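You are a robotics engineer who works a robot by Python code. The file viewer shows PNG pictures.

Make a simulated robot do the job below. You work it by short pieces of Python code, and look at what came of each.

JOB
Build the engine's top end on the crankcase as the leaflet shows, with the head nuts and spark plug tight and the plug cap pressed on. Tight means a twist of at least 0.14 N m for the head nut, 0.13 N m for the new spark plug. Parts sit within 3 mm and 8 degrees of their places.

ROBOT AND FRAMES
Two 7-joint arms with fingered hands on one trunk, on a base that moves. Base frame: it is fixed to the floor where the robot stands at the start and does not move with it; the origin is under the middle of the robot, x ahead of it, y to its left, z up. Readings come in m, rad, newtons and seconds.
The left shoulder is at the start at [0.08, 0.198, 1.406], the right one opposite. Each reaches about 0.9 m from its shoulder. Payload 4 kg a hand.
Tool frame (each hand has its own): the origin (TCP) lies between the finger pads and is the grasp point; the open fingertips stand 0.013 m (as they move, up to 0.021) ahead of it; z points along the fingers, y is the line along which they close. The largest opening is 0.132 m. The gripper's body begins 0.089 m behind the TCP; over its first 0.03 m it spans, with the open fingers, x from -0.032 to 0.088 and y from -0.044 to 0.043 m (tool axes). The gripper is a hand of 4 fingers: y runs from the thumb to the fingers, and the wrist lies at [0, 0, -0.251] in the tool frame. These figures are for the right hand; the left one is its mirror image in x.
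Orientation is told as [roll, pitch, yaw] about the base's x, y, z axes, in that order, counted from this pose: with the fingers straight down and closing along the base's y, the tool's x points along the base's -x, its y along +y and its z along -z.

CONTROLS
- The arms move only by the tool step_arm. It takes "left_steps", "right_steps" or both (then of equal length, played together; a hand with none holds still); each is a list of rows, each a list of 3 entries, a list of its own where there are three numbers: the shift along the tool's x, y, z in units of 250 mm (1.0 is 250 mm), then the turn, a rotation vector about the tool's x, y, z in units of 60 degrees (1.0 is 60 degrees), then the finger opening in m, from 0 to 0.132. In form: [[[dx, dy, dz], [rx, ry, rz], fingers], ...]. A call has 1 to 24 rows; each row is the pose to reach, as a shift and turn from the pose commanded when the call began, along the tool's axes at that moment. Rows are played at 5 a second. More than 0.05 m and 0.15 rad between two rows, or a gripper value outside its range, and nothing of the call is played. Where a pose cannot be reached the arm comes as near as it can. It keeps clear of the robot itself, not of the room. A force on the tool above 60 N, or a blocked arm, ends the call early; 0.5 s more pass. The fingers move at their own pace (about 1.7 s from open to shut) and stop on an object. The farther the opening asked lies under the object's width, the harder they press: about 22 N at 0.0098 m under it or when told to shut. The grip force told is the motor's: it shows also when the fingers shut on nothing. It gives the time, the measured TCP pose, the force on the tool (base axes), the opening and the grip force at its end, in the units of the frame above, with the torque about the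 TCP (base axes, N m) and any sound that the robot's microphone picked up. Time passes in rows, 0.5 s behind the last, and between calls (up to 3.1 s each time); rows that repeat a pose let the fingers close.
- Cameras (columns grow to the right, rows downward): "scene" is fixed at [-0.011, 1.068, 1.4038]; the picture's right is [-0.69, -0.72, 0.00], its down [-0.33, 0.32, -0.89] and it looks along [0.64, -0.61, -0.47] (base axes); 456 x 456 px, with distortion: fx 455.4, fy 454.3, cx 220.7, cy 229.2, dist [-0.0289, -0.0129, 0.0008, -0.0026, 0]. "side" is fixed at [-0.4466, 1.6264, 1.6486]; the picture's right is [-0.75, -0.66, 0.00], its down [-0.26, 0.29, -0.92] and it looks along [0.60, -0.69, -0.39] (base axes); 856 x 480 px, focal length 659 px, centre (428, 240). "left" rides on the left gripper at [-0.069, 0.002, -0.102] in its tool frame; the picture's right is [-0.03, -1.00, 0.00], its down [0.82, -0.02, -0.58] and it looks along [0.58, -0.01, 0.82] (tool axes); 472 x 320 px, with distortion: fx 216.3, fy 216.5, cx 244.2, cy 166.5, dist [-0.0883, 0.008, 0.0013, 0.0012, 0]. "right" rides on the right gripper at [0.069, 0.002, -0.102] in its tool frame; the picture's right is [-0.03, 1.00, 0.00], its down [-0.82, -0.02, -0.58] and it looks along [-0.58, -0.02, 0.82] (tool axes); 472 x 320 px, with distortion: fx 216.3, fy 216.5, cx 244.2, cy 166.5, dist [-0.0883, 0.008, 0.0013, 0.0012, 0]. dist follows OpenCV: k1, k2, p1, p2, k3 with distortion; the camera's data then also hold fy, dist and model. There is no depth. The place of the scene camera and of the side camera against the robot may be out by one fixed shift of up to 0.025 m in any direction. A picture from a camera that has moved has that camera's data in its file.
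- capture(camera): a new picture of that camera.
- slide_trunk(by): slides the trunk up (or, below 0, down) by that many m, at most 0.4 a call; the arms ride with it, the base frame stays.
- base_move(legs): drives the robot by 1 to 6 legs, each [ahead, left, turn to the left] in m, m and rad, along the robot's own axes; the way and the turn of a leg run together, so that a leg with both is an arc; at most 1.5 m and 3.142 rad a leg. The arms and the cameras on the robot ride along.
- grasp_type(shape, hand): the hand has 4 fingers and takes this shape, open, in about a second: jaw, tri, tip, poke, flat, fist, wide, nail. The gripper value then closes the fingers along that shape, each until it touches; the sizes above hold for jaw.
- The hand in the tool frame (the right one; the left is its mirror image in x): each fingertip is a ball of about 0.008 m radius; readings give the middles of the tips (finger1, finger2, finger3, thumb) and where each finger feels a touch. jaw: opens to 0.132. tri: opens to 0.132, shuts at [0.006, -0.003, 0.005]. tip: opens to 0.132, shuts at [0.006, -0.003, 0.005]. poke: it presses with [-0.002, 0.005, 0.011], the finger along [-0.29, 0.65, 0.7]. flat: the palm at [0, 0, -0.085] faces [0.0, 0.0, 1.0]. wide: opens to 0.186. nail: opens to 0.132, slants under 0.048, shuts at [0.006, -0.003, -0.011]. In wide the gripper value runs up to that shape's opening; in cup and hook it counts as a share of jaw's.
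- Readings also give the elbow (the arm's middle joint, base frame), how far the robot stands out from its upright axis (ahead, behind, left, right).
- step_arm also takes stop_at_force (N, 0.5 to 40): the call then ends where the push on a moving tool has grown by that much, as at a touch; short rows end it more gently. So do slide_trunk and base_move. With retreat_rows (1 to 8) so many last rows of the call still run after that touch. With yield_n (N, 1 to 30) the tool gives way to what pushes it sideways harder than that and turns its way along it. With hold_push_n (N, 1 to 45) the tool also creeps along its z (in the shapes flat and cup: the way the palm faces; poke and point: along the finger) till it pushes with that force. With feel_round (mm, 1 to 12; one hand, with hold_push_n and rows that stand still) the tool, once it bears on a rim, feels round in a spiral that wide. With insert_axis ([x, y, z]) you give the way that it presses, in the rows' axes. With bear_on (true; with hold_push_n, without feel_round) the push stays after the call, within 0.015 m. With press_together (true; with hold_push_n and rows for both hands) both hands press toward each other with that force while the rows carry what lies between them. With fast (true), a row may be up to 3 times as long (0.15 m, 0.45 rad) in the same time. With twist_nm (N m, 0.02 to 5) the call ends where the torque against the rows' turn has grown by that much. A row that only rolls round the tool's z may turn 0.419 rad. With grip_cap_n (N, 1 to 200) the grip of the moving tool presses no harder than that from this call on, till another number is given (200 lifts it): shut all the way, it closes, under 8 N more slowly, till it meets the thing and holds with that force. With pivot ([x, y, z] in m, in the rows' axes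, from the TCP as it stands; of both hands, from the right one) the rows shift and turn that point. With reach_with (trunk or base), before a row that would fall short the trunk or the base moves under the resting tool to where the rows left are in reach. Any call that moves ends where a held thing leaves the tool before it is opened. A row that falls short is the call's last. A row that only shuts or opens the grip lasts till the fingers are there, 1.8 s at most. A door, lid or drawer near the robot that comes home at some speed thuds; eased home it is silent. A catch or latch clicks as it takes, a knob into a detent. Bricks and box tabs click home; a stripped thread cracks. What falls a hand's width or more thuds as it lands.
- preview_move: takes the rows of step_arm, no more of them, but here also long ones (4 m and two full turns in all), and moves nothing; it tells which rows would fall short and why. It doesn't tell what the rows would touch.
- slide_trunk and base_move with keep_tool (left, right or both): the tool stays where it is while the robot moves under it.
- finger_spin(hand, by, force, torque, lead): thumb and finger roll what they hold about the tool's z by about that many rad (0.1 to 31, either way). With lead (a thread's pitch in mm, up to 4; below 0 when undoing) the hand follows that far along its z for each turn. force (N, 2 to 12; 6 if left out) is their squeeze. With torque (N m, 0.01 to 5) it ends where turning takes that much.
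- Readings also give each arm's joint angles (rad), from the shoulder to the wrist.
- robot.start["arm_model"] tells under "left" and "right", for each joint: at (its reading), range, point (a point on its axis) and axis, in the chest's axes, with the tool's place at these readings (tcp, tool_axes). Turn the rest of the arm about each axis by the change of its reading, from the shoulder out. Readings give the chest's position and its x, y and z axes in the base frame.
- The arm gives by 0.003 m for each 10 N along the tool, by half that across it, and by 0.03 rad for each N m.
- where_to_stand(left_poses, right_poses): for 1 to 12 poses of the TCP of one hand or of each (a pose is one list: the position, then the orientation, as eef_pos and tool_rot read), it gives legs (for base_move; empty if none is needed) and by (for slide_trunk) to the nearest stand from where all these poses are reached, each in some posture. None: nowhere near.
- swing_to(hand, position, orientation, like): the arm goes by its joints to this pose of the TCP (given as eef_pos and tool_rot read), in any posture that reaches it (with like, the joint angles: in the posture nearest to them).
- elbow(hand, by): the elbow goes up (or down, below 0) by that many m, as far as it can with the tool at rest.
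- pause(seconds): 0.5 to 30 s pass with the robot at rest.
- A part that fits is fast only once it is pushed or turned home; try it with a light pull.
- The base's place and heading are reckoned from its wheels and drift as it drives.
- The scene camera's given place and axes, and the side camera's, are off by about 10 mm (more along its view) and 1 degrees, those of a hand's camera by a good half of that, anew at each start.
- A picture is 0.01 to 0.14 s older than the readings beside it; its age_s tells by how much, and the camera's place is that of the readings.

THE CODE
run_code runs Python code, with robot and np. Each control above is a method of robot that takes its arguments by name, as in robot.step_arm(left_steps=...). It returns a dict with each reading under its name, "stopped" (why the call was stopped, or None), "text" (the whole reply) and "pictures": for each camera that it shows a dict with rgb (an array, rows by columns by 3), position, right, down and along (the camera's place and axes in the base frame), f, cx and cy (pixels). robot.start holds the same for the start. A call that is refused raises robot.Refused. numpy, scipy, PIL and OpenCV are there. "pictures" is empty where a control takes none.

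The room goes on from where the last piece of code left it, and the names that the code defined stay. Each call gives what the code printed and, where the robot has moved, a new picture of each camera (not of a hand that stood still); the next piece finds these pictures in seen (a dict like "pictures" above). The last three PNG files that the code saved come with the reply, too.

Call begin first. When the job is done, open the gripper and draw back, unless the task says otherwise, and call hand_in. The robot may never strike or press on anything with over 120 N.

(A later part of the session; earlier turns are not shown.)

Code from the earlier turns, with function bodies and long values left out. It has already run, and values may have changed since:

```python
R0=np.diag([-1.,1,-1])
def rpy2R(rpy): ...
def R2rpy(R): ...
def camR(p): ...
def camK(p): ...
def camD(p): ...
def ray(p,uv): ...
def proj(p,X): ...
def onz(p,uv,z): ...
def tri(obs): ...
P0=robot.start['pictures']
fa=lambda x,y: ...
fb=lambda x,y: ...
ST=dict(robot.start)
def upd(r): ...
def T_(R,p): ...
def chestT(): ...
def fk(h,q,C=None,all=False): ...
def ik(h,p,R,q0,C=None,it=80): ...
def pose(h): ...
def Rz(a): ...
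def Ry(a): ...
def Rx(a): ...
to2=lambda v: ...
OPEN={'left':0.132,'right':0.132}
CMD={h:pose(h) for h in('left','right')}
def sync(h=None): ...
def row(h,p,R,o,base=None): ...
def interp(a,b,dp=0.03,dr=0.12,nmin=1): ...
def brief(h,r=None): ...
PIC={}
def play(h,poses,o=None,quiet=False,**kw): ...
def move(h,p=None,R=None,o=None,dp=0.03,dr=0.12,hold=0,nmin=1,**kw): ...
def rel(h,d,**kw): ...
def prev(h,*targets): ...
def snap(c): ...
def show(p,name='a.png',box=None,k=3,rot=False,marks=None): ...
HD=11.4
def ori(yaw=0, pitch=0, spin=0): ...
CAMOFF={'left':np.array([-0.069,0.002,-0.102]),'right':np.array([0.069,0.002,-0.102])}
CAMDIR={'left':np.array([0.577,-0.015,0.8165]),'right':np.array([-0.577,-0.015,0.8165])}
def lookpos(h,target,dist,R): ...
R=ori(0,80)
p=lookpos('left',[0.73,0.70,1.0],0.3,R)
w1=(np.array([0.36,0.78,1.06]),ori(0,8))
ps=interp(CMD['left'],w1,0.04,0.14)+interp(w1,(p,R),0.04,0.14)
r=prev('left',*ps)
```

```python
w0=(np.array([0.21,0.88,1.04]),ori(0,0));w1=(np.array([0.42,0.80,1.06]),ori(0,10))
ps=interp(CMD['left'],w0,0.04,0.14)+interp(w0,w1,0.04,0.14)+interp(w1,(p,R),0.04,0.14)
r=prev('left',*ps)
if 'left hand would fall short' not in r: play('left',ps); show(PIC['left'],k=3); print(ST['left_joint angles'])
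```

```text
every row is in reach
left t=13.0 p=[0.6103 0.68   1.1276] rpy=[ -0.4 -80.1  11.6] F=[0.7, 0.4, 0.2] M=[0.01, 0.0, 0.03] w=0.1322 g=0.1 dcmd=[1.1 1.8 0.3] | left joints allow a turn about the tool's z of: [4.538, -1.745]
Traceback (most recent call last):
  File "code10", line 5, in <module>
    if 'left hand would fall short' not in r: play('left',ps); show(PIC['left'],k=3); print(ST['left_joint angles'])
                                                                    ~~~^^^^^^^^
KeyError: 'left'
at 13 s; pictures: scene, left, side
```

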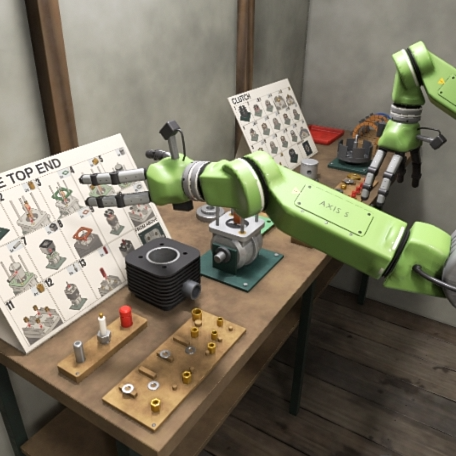

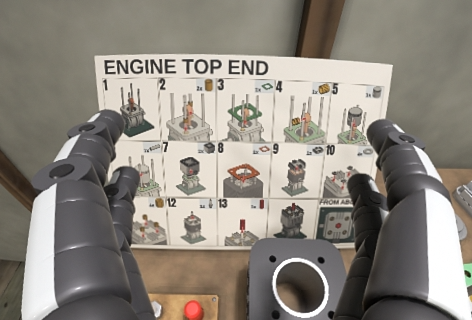

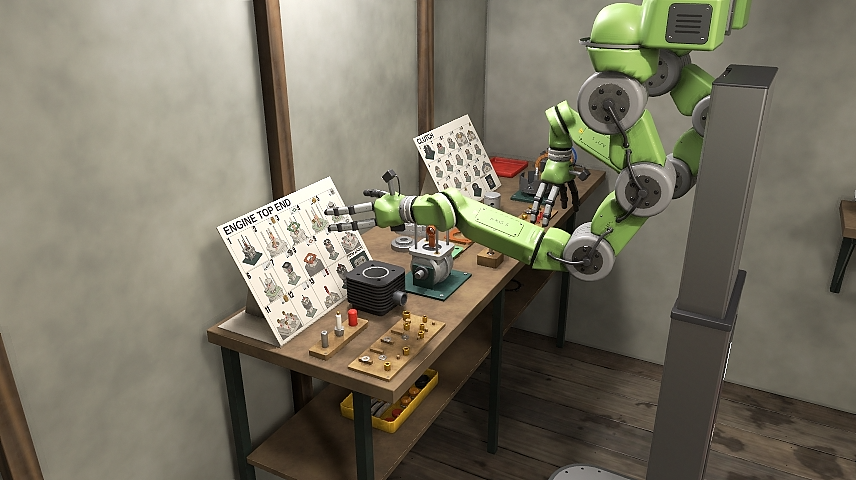

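```python
L1=snap('left');show(L1,k=3)
print(tri([(L1,(393,64)),(P0['scene'],fb(421,256))]))
print(tri([(L1,(393,64)),(P0['side'],fa(520,303))]))
print(tri([(L1,(95,55)),(P0['side'],fa(66,510))]))
print(tri([(L1,(300,287)),(P0['scene'],fb(570,683))]))
print(tri([(L1,(194,309)),(P0['scene'],fb(440,868))]))
print(onz(L1,(160,250),0.85),onz(L1,(245,250),0.85),ST['left_joint angles'],ST['left_elbow'])
```

```text
(array([0.9726, 0.47  , 1.0869]), [0.0012, 0.0012])
(array([0.8796, 0.5103, 1.1119]), [0.0002, 0.0002])
(array([0.7785, 0.9244, 1.1163]), [0.0031, 0.0031])
(array([0.6109, 0.6153, 0.9477]), [0.007, 0.007])
(array([0.5708, 0.7337, 0.9031]), [0.0058, 0.0058])
[0.6463 0.8283 0.85  ] [0.6793 0.6856 0.85  ] [0.12, -0.452, 0.756, 1.531, 0.408, -0.524, 1.435] [0.0784, 0.5355, 1.1253]
at 13 s; pictures: a.png
```

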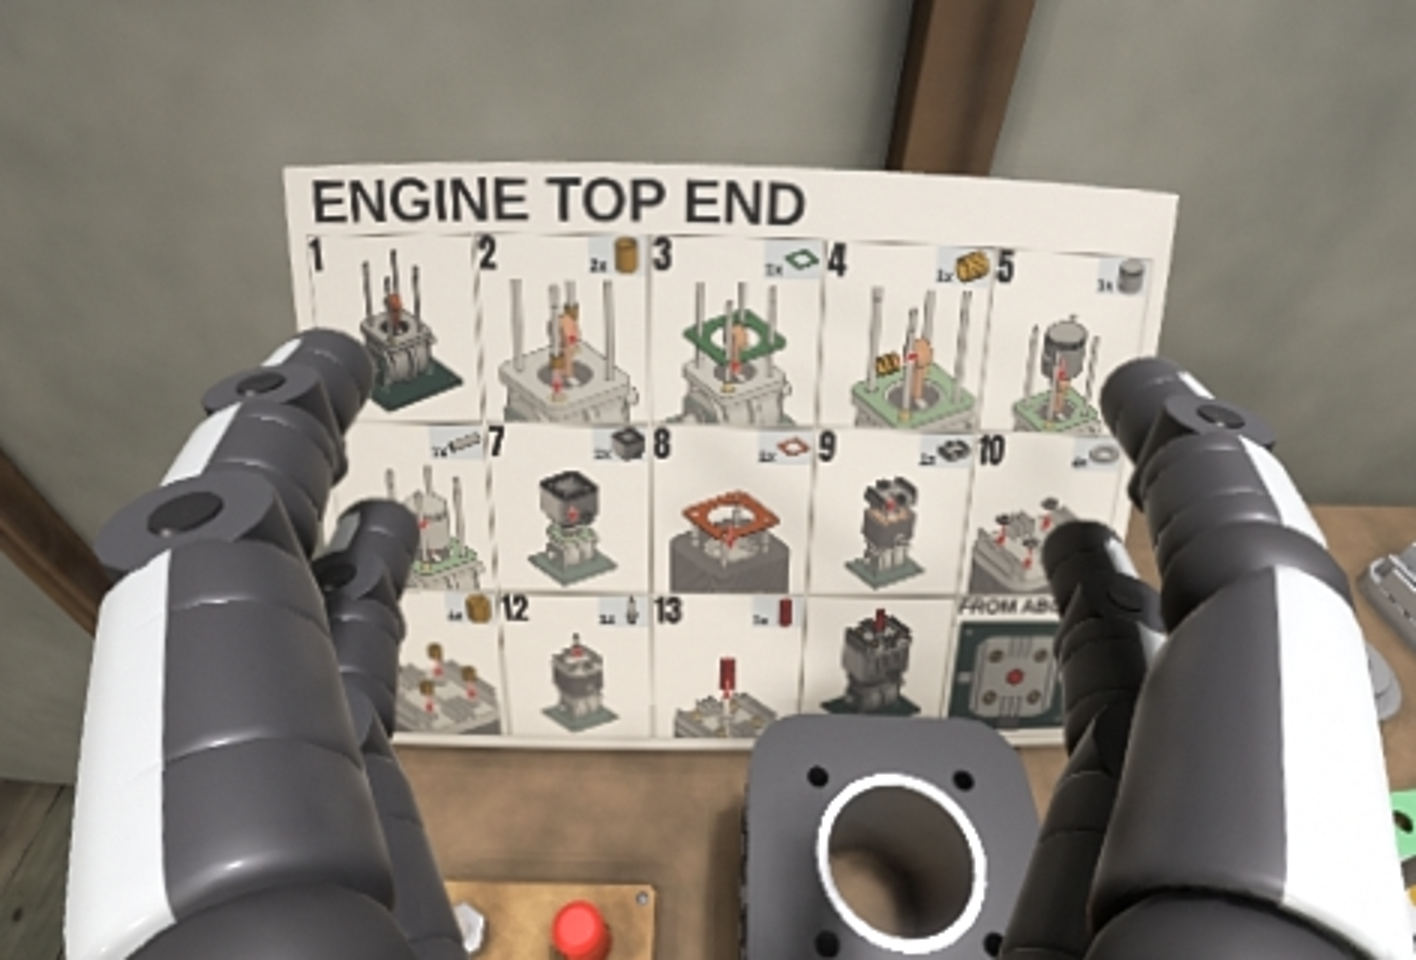

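```python
TL=np.array([0.78,0.924,1.115]);TR=np.array([0.88,0.51,1.112]);BL=np.array([0.637,0.886,0.85]);
ex=TR-TL;ey=TL-BL;nL=np.cross(ex,ey);nL/=np.linalg.norm(nL);print(nL)
def cell(fx,fy): return BL+fx*ex+fy*ey
def handpts(h,p,R):
    s=1 if h=='right' else -1
    q=[[x,y,z] for x in(-.03,.03) for y in(-.082,.082) for z in(.013,-.05)]+[[x,y,z] for x in(-.045,.045) for y in(-.05,.05) for z in(-.09,-.17,-.25)]
    return p+np.array(q)@R.T
LP=[]
for fx,yaw in((0.21,0),(0.5,-3),(0.79,-14)):
    R=ori(yaw,84);p=lookpos('left',cell(fx,0.72),0.185,R)
    hp=handpts('left',p,R);print(p,((hp-BL)@nL).min(),hp[:,2].min())
    move('left',p,R);LP.append(snap('left'))
for i,l in enumerate(LP): show(l,f'l{i}.png',(100,80,390,250),5)
```

```text
[-0.8479 -0.2083  0.4874]
[0.7169 0.8183 1.0828] 0.033132079274109924 1.0474896877876285
left t=14.9 p=[0.7192 0.8219 1.0796] rpy=[ -1.4 -83.8  12.5] F=[0.5, -0.4, -0.4] M=[0.05, -0.02, 0.0] w=0.1322 g=0.0 dcmd=[ 2.3  3.6 -3.2] | left joints allow a turn about the tool's z of: [3.491, -3.491]
[0.7455 0.7006 1.082 ] 0.029247864095445754 1.0466196877876286
left t=17.2 p=[0.7441 0.699  1.0865] rpy=[  1.1 -83.8   7.6] F=[-0.4, 0.8, 0.8] M=[0.02, 0.0, -0.03] w=0.1322 g=0.1 dcmd=[-1.4 -1.6  4.5] | left joints allow a turn about the tool's z of: [4.014, -3.84]
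[0.7742 0.5891 1.0811] 0.014533768083412881 1.0457496877876287
left t=18.5 p=[0.7743 0.5884 1.0822] rpy=[ -0.1 -84.3  -2.3] F=[0.1, 0.2, 0.3] M=[-0.02, -0.04, 0.01] w=0.1322 g=0.1 dcmd=[ 0.1 -0.7  1.1] | left joints allow a turn about the tool's z of: [3.665, -3.84]
at 19 s; pictures: scene, left, side, l0.png, l1.png, l2.png
```

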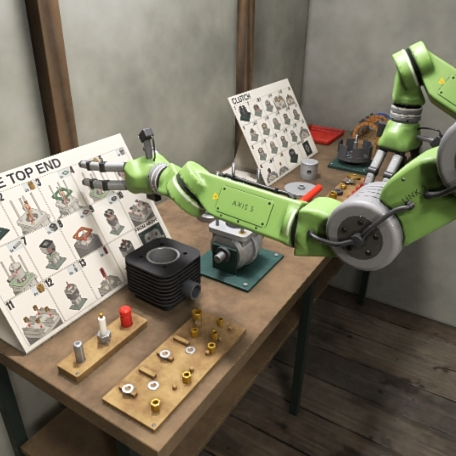

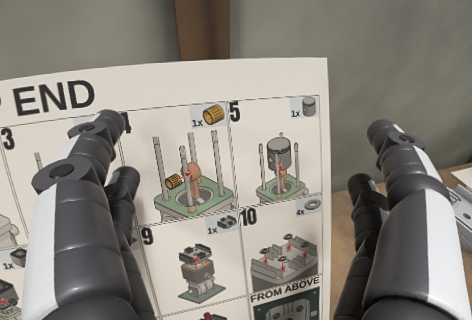

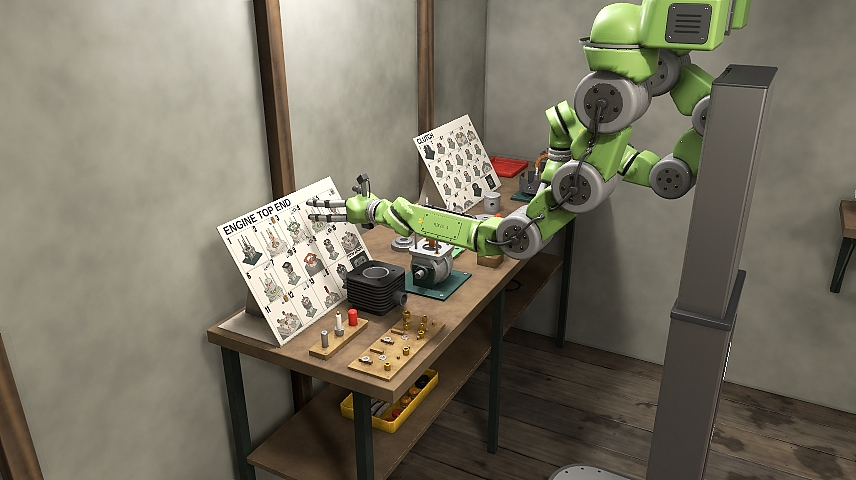

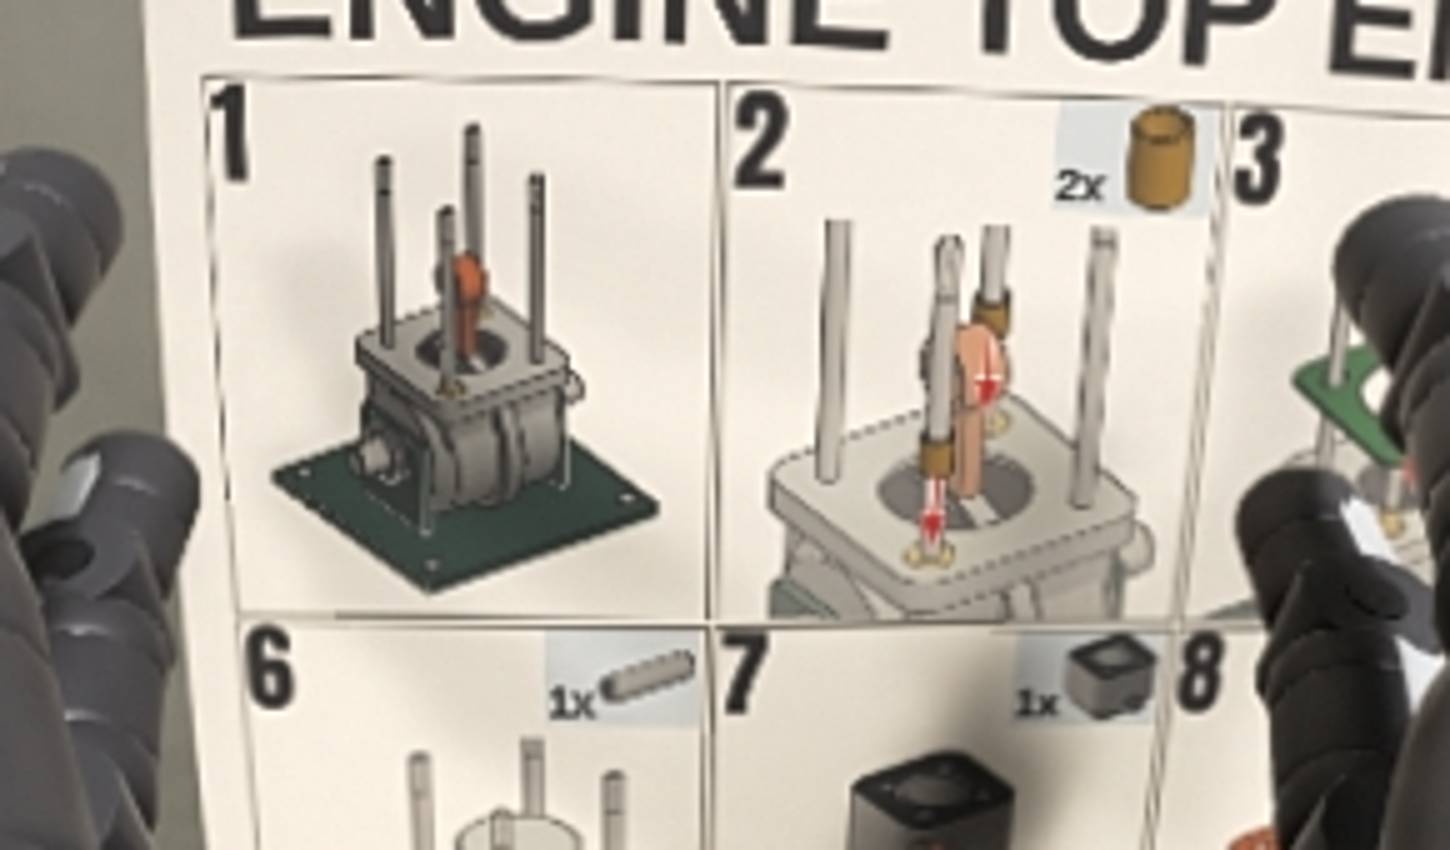

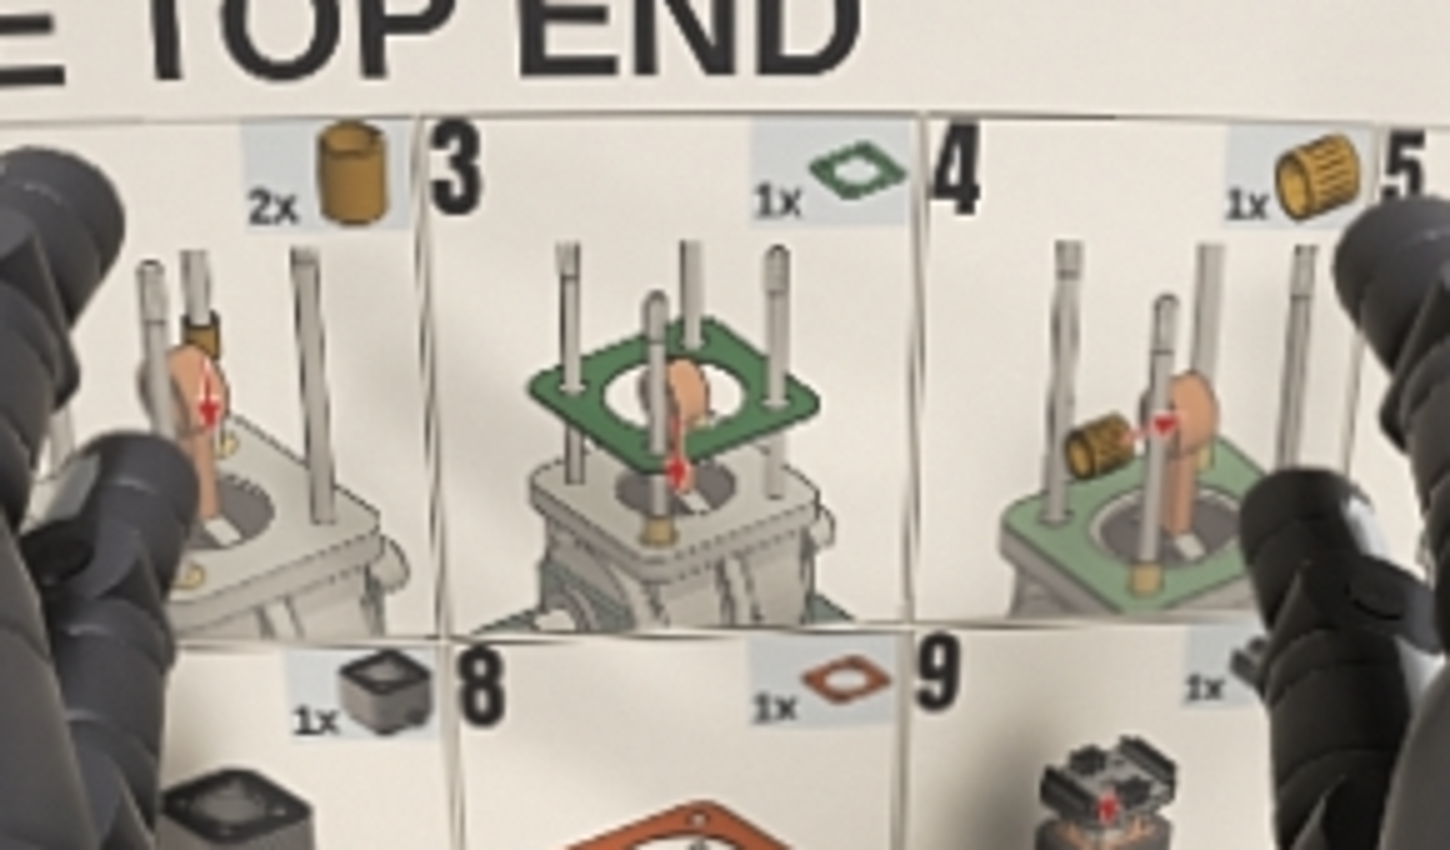

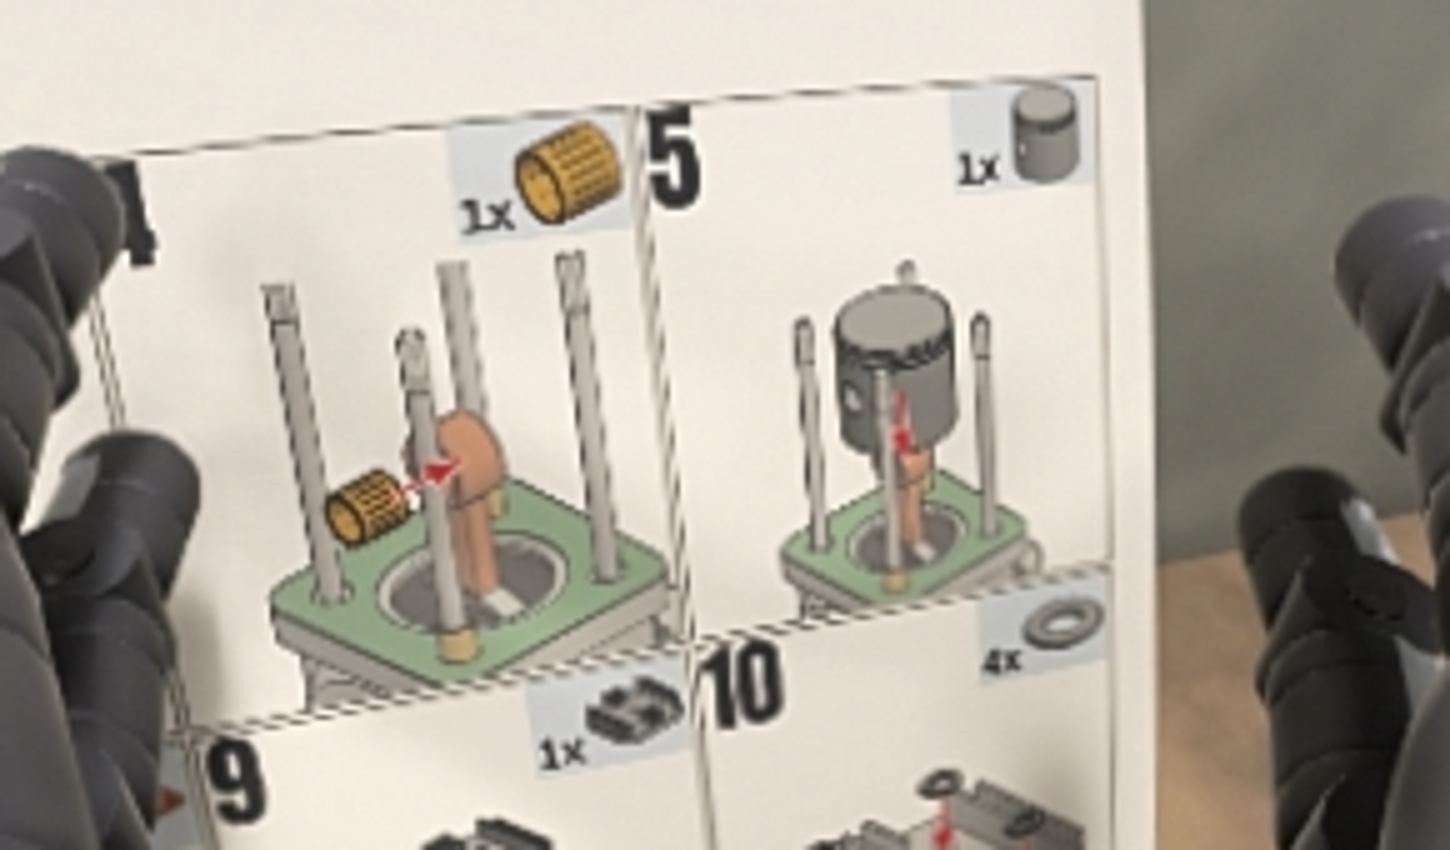

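```python
LP2=[]
for fx,yaw in((0.77,-4),(0.5,0),(0.22,0)):
    R=ori(yaw,66);p=lookpos('left',cell(fx,0.36),0.205,R)
    hp=handpts('left',p,R);c=((hp-BL)@nL).min();print(p,c,hp[:,2].min())
    assert c>0.02 and hp[:,2].min()>0.975
    if fx>0.7: move('left',p+[-0.03,0.01,0.05],R)
    move('left',p,R);LP2.append(snap('left'))
for i,l in enumerate(LP2): show(l,f'l{i}.png',(110,80,380,260),5)
```

```text
[0.726  0.5769 1.0147] 0.045598131184622574 0.9820136063565557
left t=19.6 p=[0.6973 0.585  1.0645] rpy=[ -0.1 -66.3   7.6] F=[0.0, -0.3, -0.3] M=[0.01, 0.0, -0.01] w=0.1322 g=0.1 dcmd=[ 1.3 -1.9 -0.2] | left joints allow a turn about the tool's z of: [4.887, -1.047]
left t=21.2 p=[0.728  0.5788 1.0151] rpy=[ -0.2 -66.3   7.6] F=[-0.6, -0.1, 0.7] M=[0.01, -0.04, -0.02] w=0.1322 g=0.1 dcmd=[2.  1.9 0.4] | left joints allow a turn about the tool's z of: [5.411, -1.047]
[0.6994 0.6859 1.0155] 0.050833491703437206 0.9828236063565556
left t=22.9 p=[0.7004 0.6844 1.0156] rpy=[  0.1 -66.3  11.2] F=[-0.2, -0.1, -0.1] M=[0.0, -0.04, 0.02] w=0.1322 g=0.0 dcmd=[ 1.  -1.5  0.1] | left joints allow a turn about the tool's z of: [4.538, -1.92]
[0.6714 0.8018 1.0164] 0.05083349170343736 0.9836636063565558
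left t=24.3 p=[0.6751 0.8035 1.0136] rpy=[ -0.1 -66.3  11.3] F=[0.3, -0.7, 0.5] M=[0.01, -0.01, -0.02] w=0.1322 g=0.1 dcmd=[ 3.7  1.7 -2.8] | left joints allow a turn about the tool's z of: [4.014, -2.618]
at 24 s; pictures: scene, left, side, l0.png, l1.png, l2.png
```

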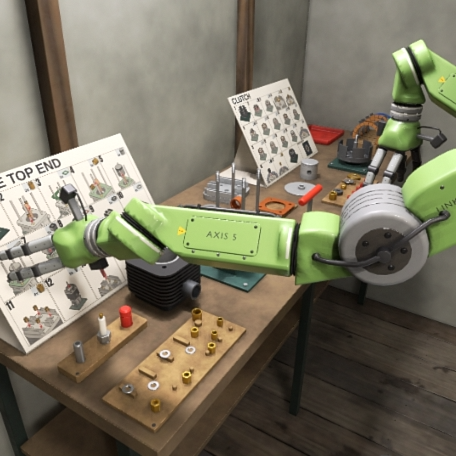

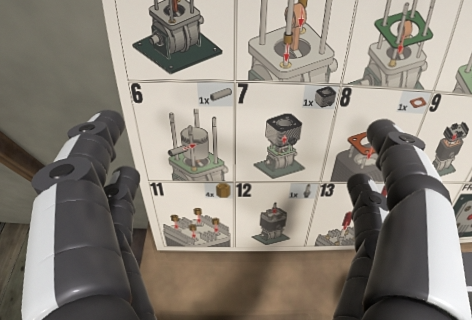

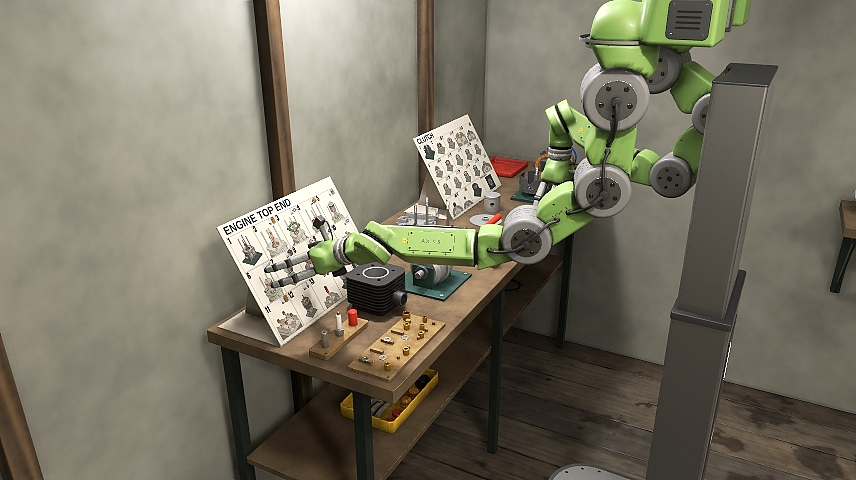

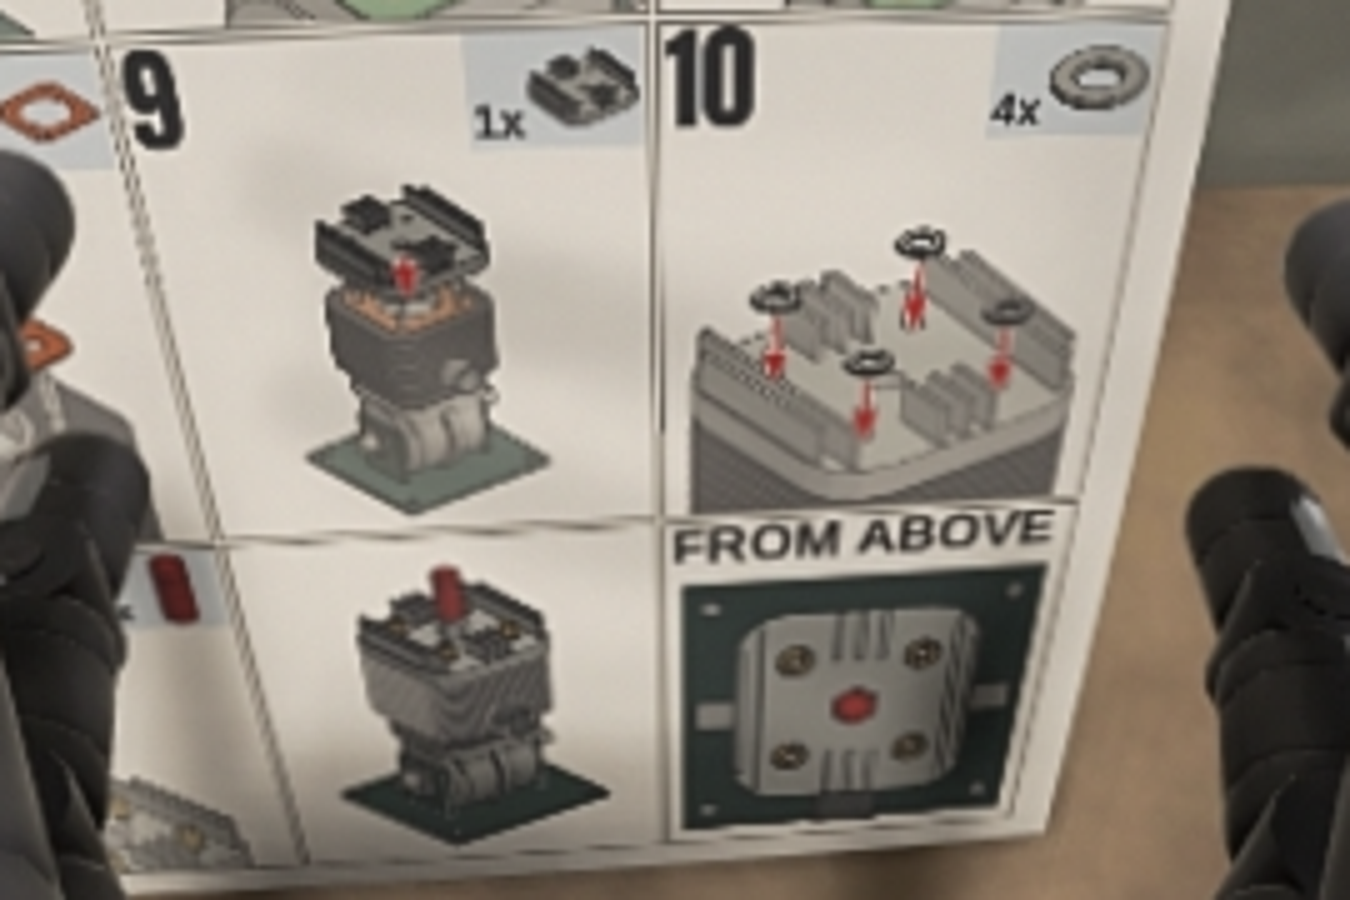

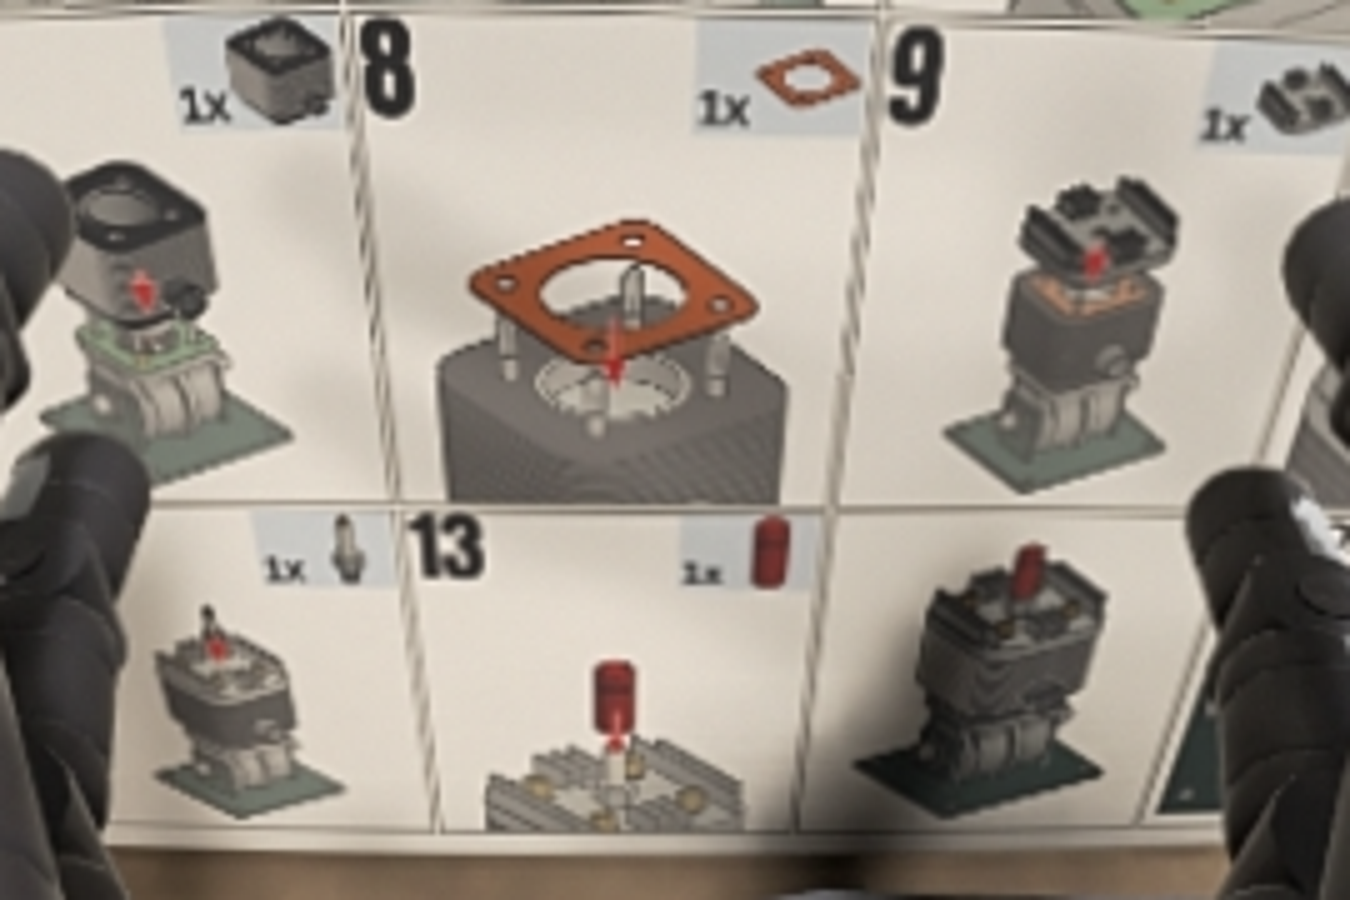

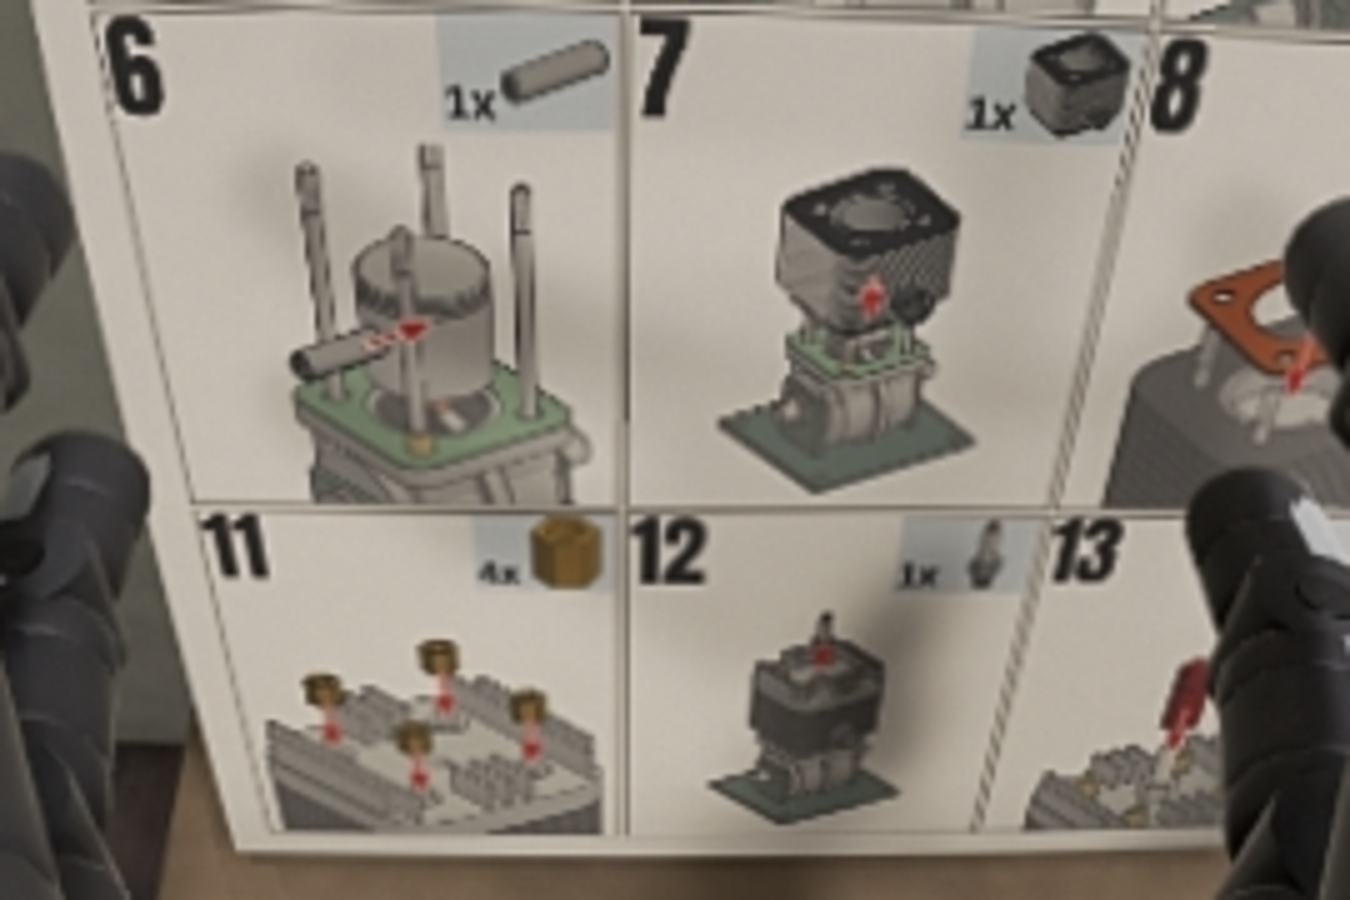

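```python
SV={}
def shot(h,name):
    p=snap(h); p=dict(p); p['tool']=pose(h); p['cmd']=CMD[h]; p['hand']=h; p['q']=ST[h+'_joint angles']; p['w']=ST[h+'_gripper_width']; p['tips']=ST[h+'_fingertips']; SV[name]=p; return p
move('left',[0.60,0.79,1.10],ori(0,50))
R=ori(0,35)
move('left',lookpos('left',[0.55,0.78,0.87],0.26,R),R,hold=2);show(shot('left','plugb'),'l0.png')
move('left',lookpos('left',[0.445,0.75,0.86],0.22,R),R,hold=2);show(shot('left','brd1'),'l1.png')
move('left',lookpos('left',[0.46,0.665,0.86],0.22,R),R,hold=2);show(shot('left','brd2'),'l2.png')
```

```text
left t=25.6 p=[0.5979 0.7869 1.1018] rpy=[ -0.3 -50.1  11.6] F=[-1.1, 0.2, -0.2] M=[0.02, -0.01, 0.0] w=0.1322 g=0.0 dcmd=[-2.1 -3.1  1.8] | left joints allow a turn about the tool's z of: [4.712, -1.571]
left t=26.8 p=[0.5513 0.784  1.0085] rpy=[  0.1 -35.1  11.4] F=[-0.3, 0.9, 1.0] M=[0.01, 0.01, 0.0] w=0.1322 g=0.0 dcmd=[-1.4  1.5  1.7] | left_mean force: [-0.51, -0.1, -0.62] | right_mean force: [-0.07, -0.34, -0.14] | left joints allow a turn about the tool's z of: [4.712, -1.396]
left t=28.5 p=[0.4467 0.7526 0.9579] rpy=[  0.1 -35.   11.5] F=[-0.1, -0.7, 0.7] M=[-0.01, 0.0, -0.01] w=0.1322 g=0.0 dcmd=[-0.9  0.7  1.1] | left_mean force: [-0.21, -0.14, 0.04] | right_mean force: [-0.15, 0.13, -0.22] | left joints allow a turn about the tool's z of: [4.538, -1.047]
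left t=29.4 p=[0.4505 0.7309 0.9596] rpy=[  0.1 -35.   11.5] F=[-0.1, 0.3, -0.4] M=[-0.03, -0.01, 0.0] w=0.1322 g=0.0 dcmd=[-12.1  64.    2.8] STOP: stopped in row 3 (left hand): the arm was blocked (arm near the robot's body); the commanded pose is now the measured one | left joints allow a turn about the tool's z of: [4.538, 0.0] | stops so far: 1 | stopped in row 3 (left hand): the arm was blocked (arm near the robot's body); the commanded pose is now the measured one
at 29 s; pictures: scene, left, side, l0.png, l1.png, l2.png
```

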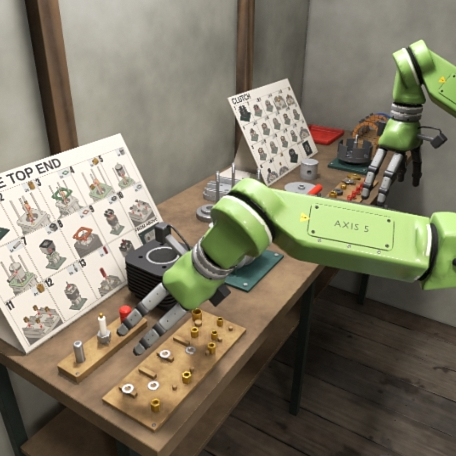

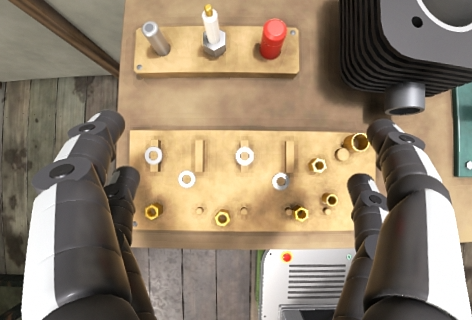

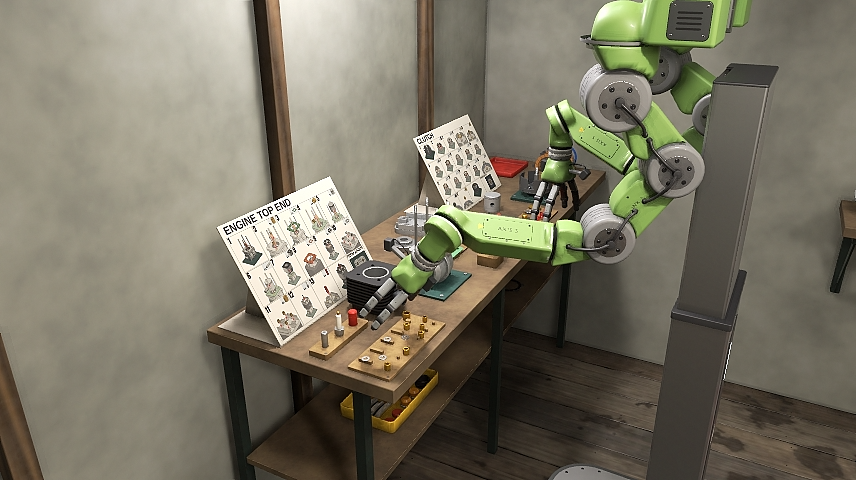

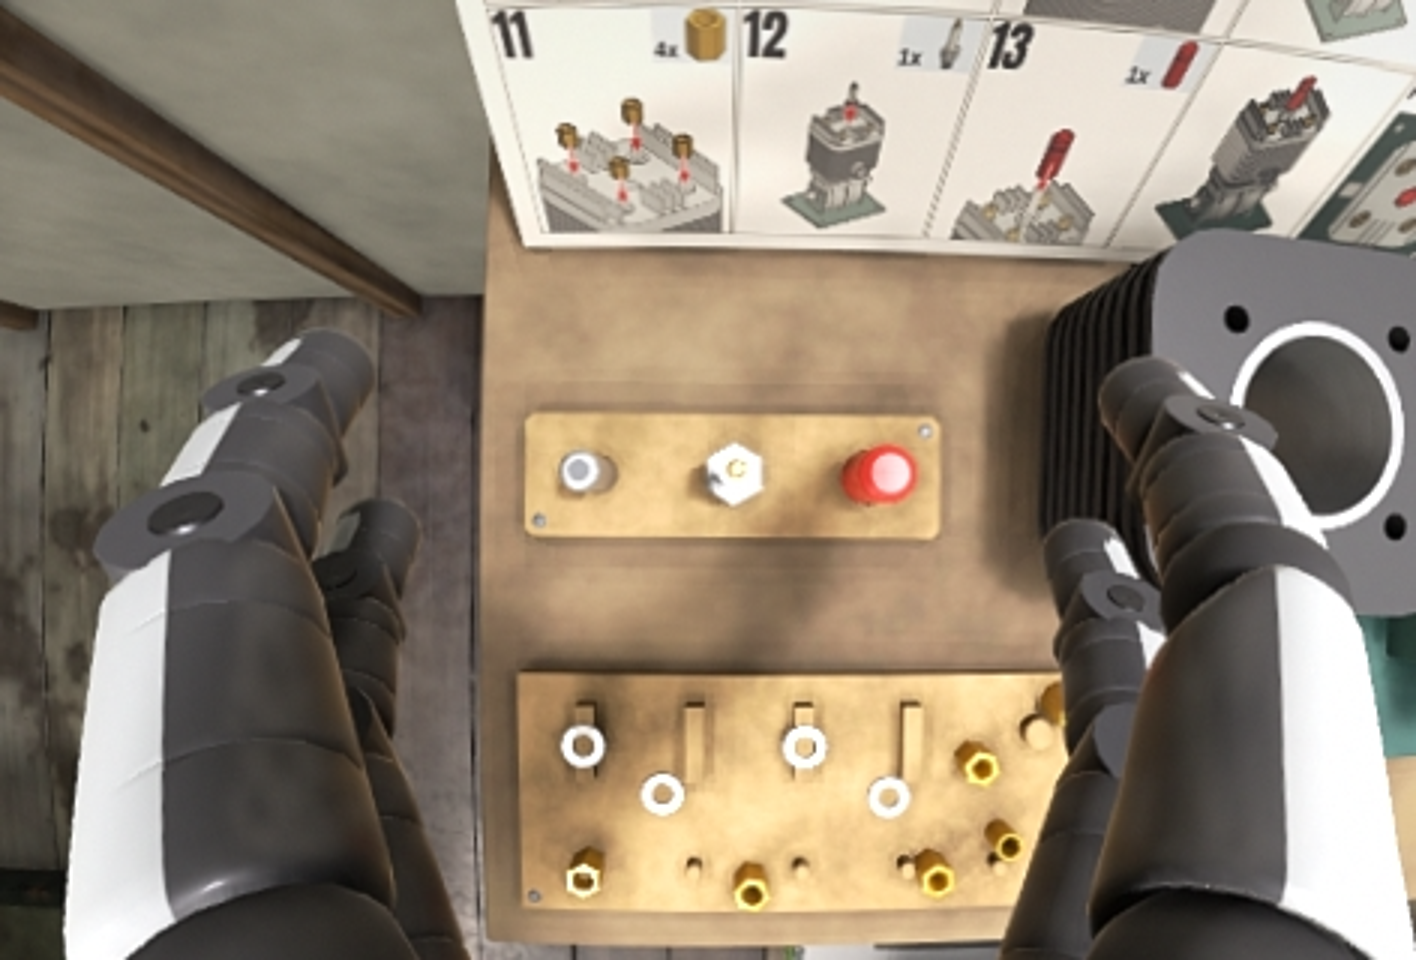

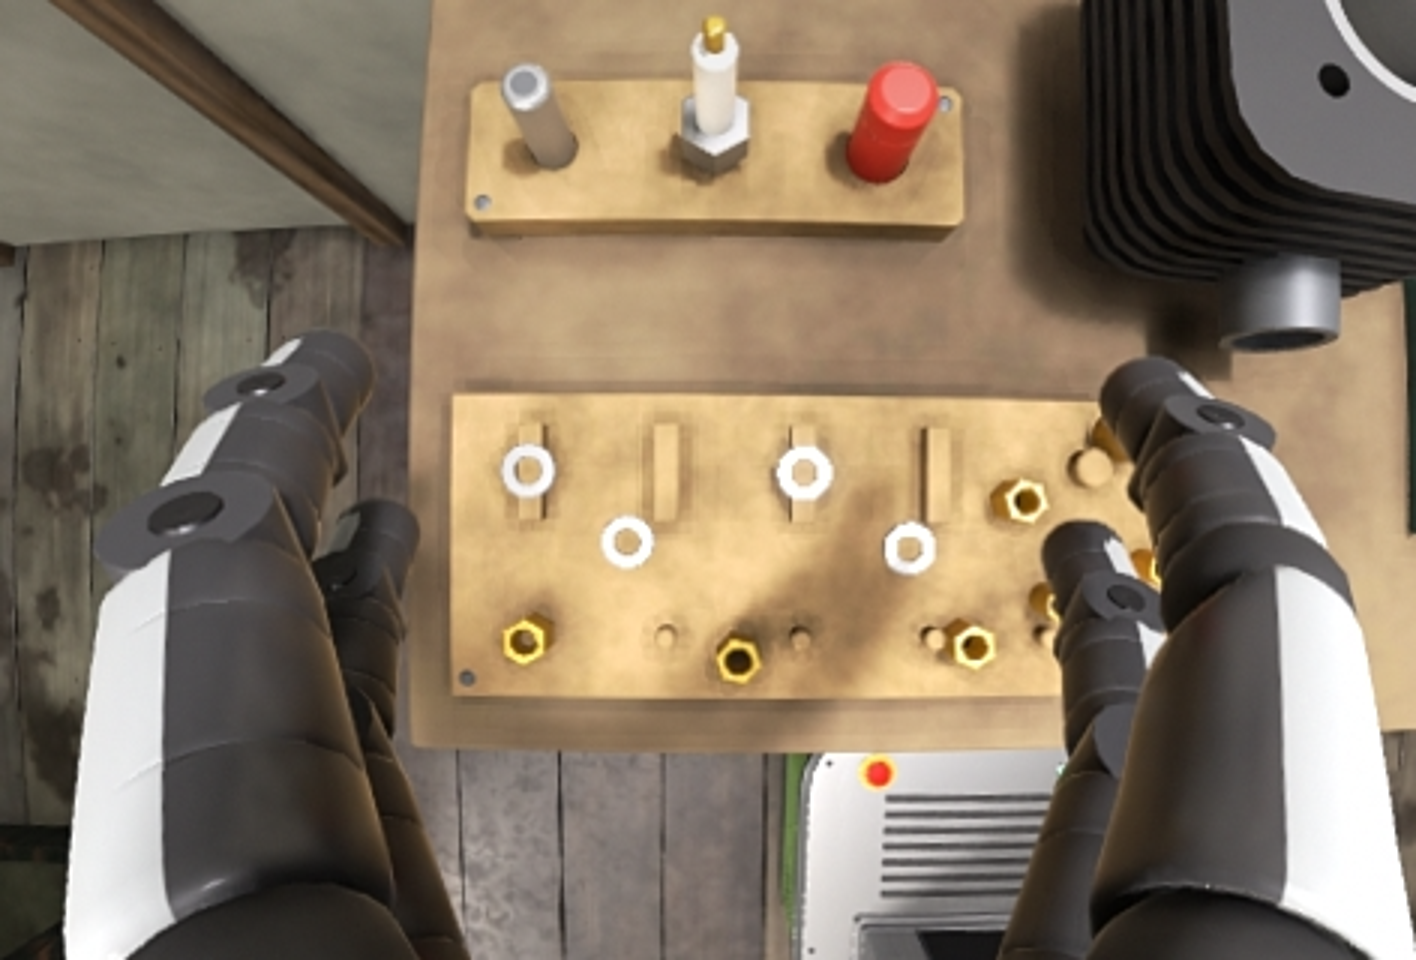

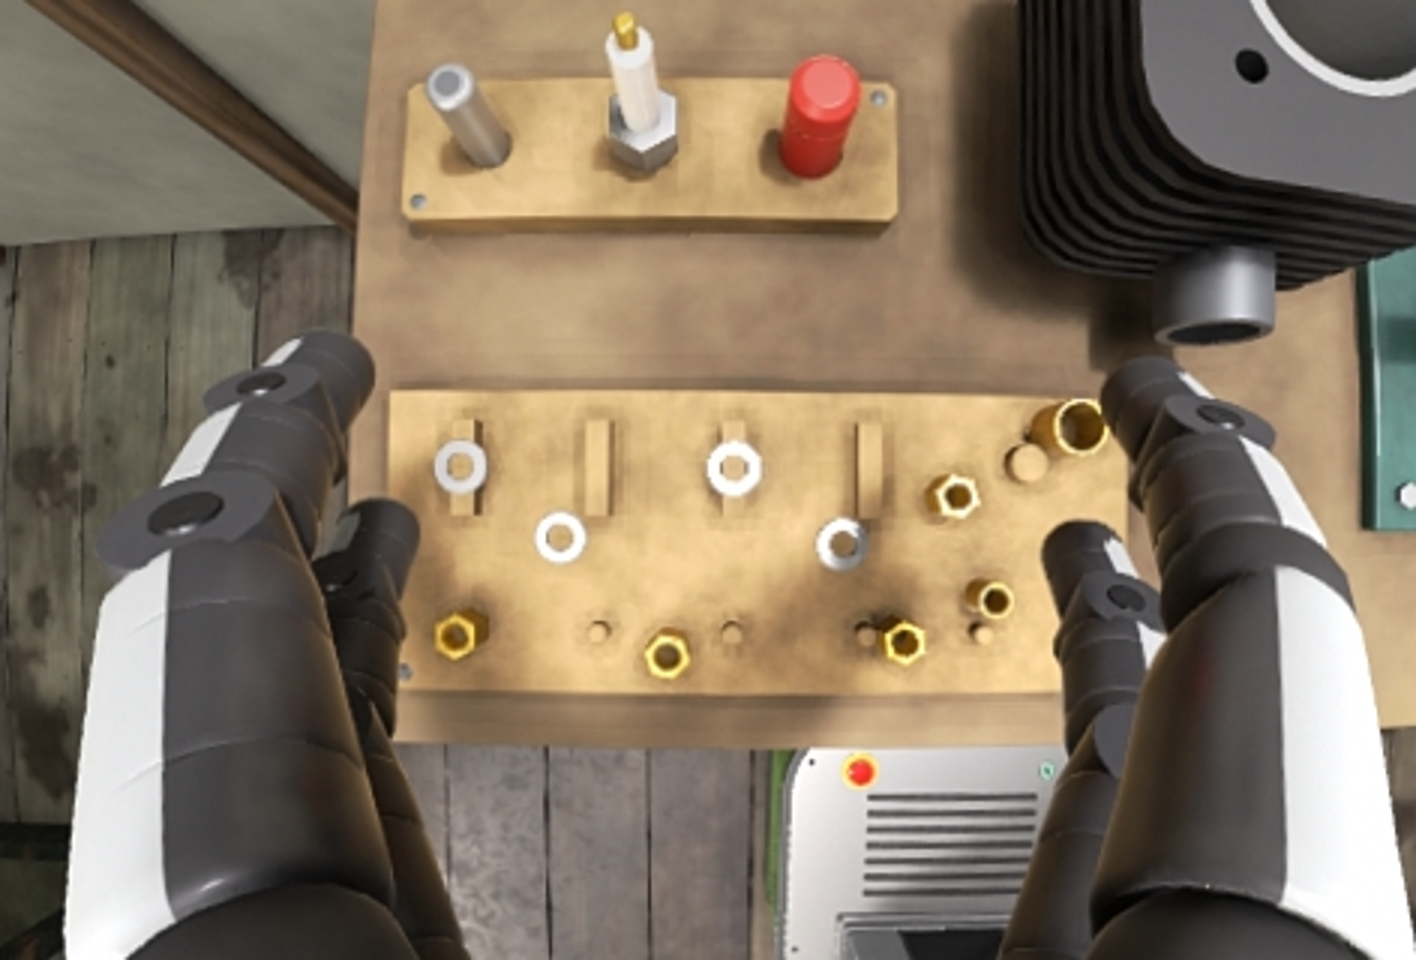

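```python
print(ST['left_joint angles'],ST['left_elbow'],ST['chest position'])
def go(h,*wps,o=None,dp=0.035,dr=0.13,hold=2,**kw):
    ps=[];a=CMD[h]
    for w in wps:
        w=(np.array(a[0] if w[0] is None else w[0],float),a[1] if w[1] is None else w[1]); ps+=interp(a,w,dp,dr);a=w
    k=max(1,int(np.ceil(len(ps)/23))); pv=ps[k-1::k]+([ps[-1]] if len(ps)%k else [])
    r=robot.preview_move(**{h+'_steps':[row(h,p,R,OPEN[h]) for p,R in pv]})
    if h+' hand would fall short' in r: raise RuntimeError(r['text'].split('\n')[0])
    r=play(h,ps+[ps[-1]]*hold,o,**kw)
    if r['stopped'] and 'stop_at_force' not in kw: raise RuntimeError('stopped')
    return r
def brief(h,r=None):
    p,R=pose(h)
    s=f"{h[0].upper()} t={ST['time']} p={p} rpy={np.degrees(ST[h+'_tool_rot']).round(1)} F={(r or {}).get(h+'_mean force',ST[h+'_force'])} M={ST[h+'_wrist_torque']} w={ST[h+'_gripper_width']} g={ST[h+'_grip_force']} dcmd={((p-CMD[h][0])*1000).round(1)} q={np.round(ST[h+'_joint angles'],2)} cz={ST['chest position'][2]}"
    if r is not None:
        if r['stopped']: s+=' STOP: '+str(r['stopped'])
        for k in r:
            if k not in robot.start and k not in ('pictures',) and 'mean force' not in k and 'joints allow' not in k and not k.startswith('stopped'): s+=f' | {k}: {r[k]}'
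    print(s)
go('left',([0.47,0.76,0.98],ori(0,25)),([0.45,0.73,0.96],ori(0,0)))
show(shot('left','c0'),'l0.png')
for sh in('tri','tip','nail','jaw'):
    r=upd(robot.grasp_type(shape=sh,hand='left'));print(sh,ST['left_fingertips'],ST['left_gripper_width'])
```

```text
[0.414, -0.735, 1.141, 1.278, 0.628, -1.328, 1.489] [0.0587, 0.5241, 1.1658] [0.0306, 0.3239, 1.4305]
L t=32.2 p=[0.45   0.7288 0.9625] rpy=[ 0.3  0.  11.3] F=[-0.08, -0.04, 0.09] M=[0.01, 0.0, 0.02] w=0.1322 g=0.0 dcmd=[ 0.  -1.2  2.5] q=[ 0.28 -0.25  1.3   0.65  0.7  -2.08  2.  ] cz=1.4305 | stops so far: 1
tri [[-0.0185, 0.0736, 0.0047], [0.0183, 0.0744, 0.0054], [0.0173, -0.0741, 0.0053], [-0.0186, -0.0744, 0.0042]] 0.1322
tip [[-0.0185, 0.0736, 0.0047], [0.0183, 0.0744, 0.0054], [0.0173, -0.0741, 0.0053], [-0.0186, -0.0744, 0.0042]] 0.1322
nail [[-0.0185, 0.0736, 0.0047], [0.0183, 0.0744, 0.0054], [0.0173, -0.0741, 0.0053], [-0.0186, -0.0744, 0.0042]] 0.1322
jaw [[-0.0185, 0.0736, 0.0047], [0.0183, 0.0744, 0.0054], [0.0173, -0.0741, 0.0053], [-0.0186, -0.0744, 0.0042]] 0.1322
at 36 s; pictures: scene, left, side, l0.png
```

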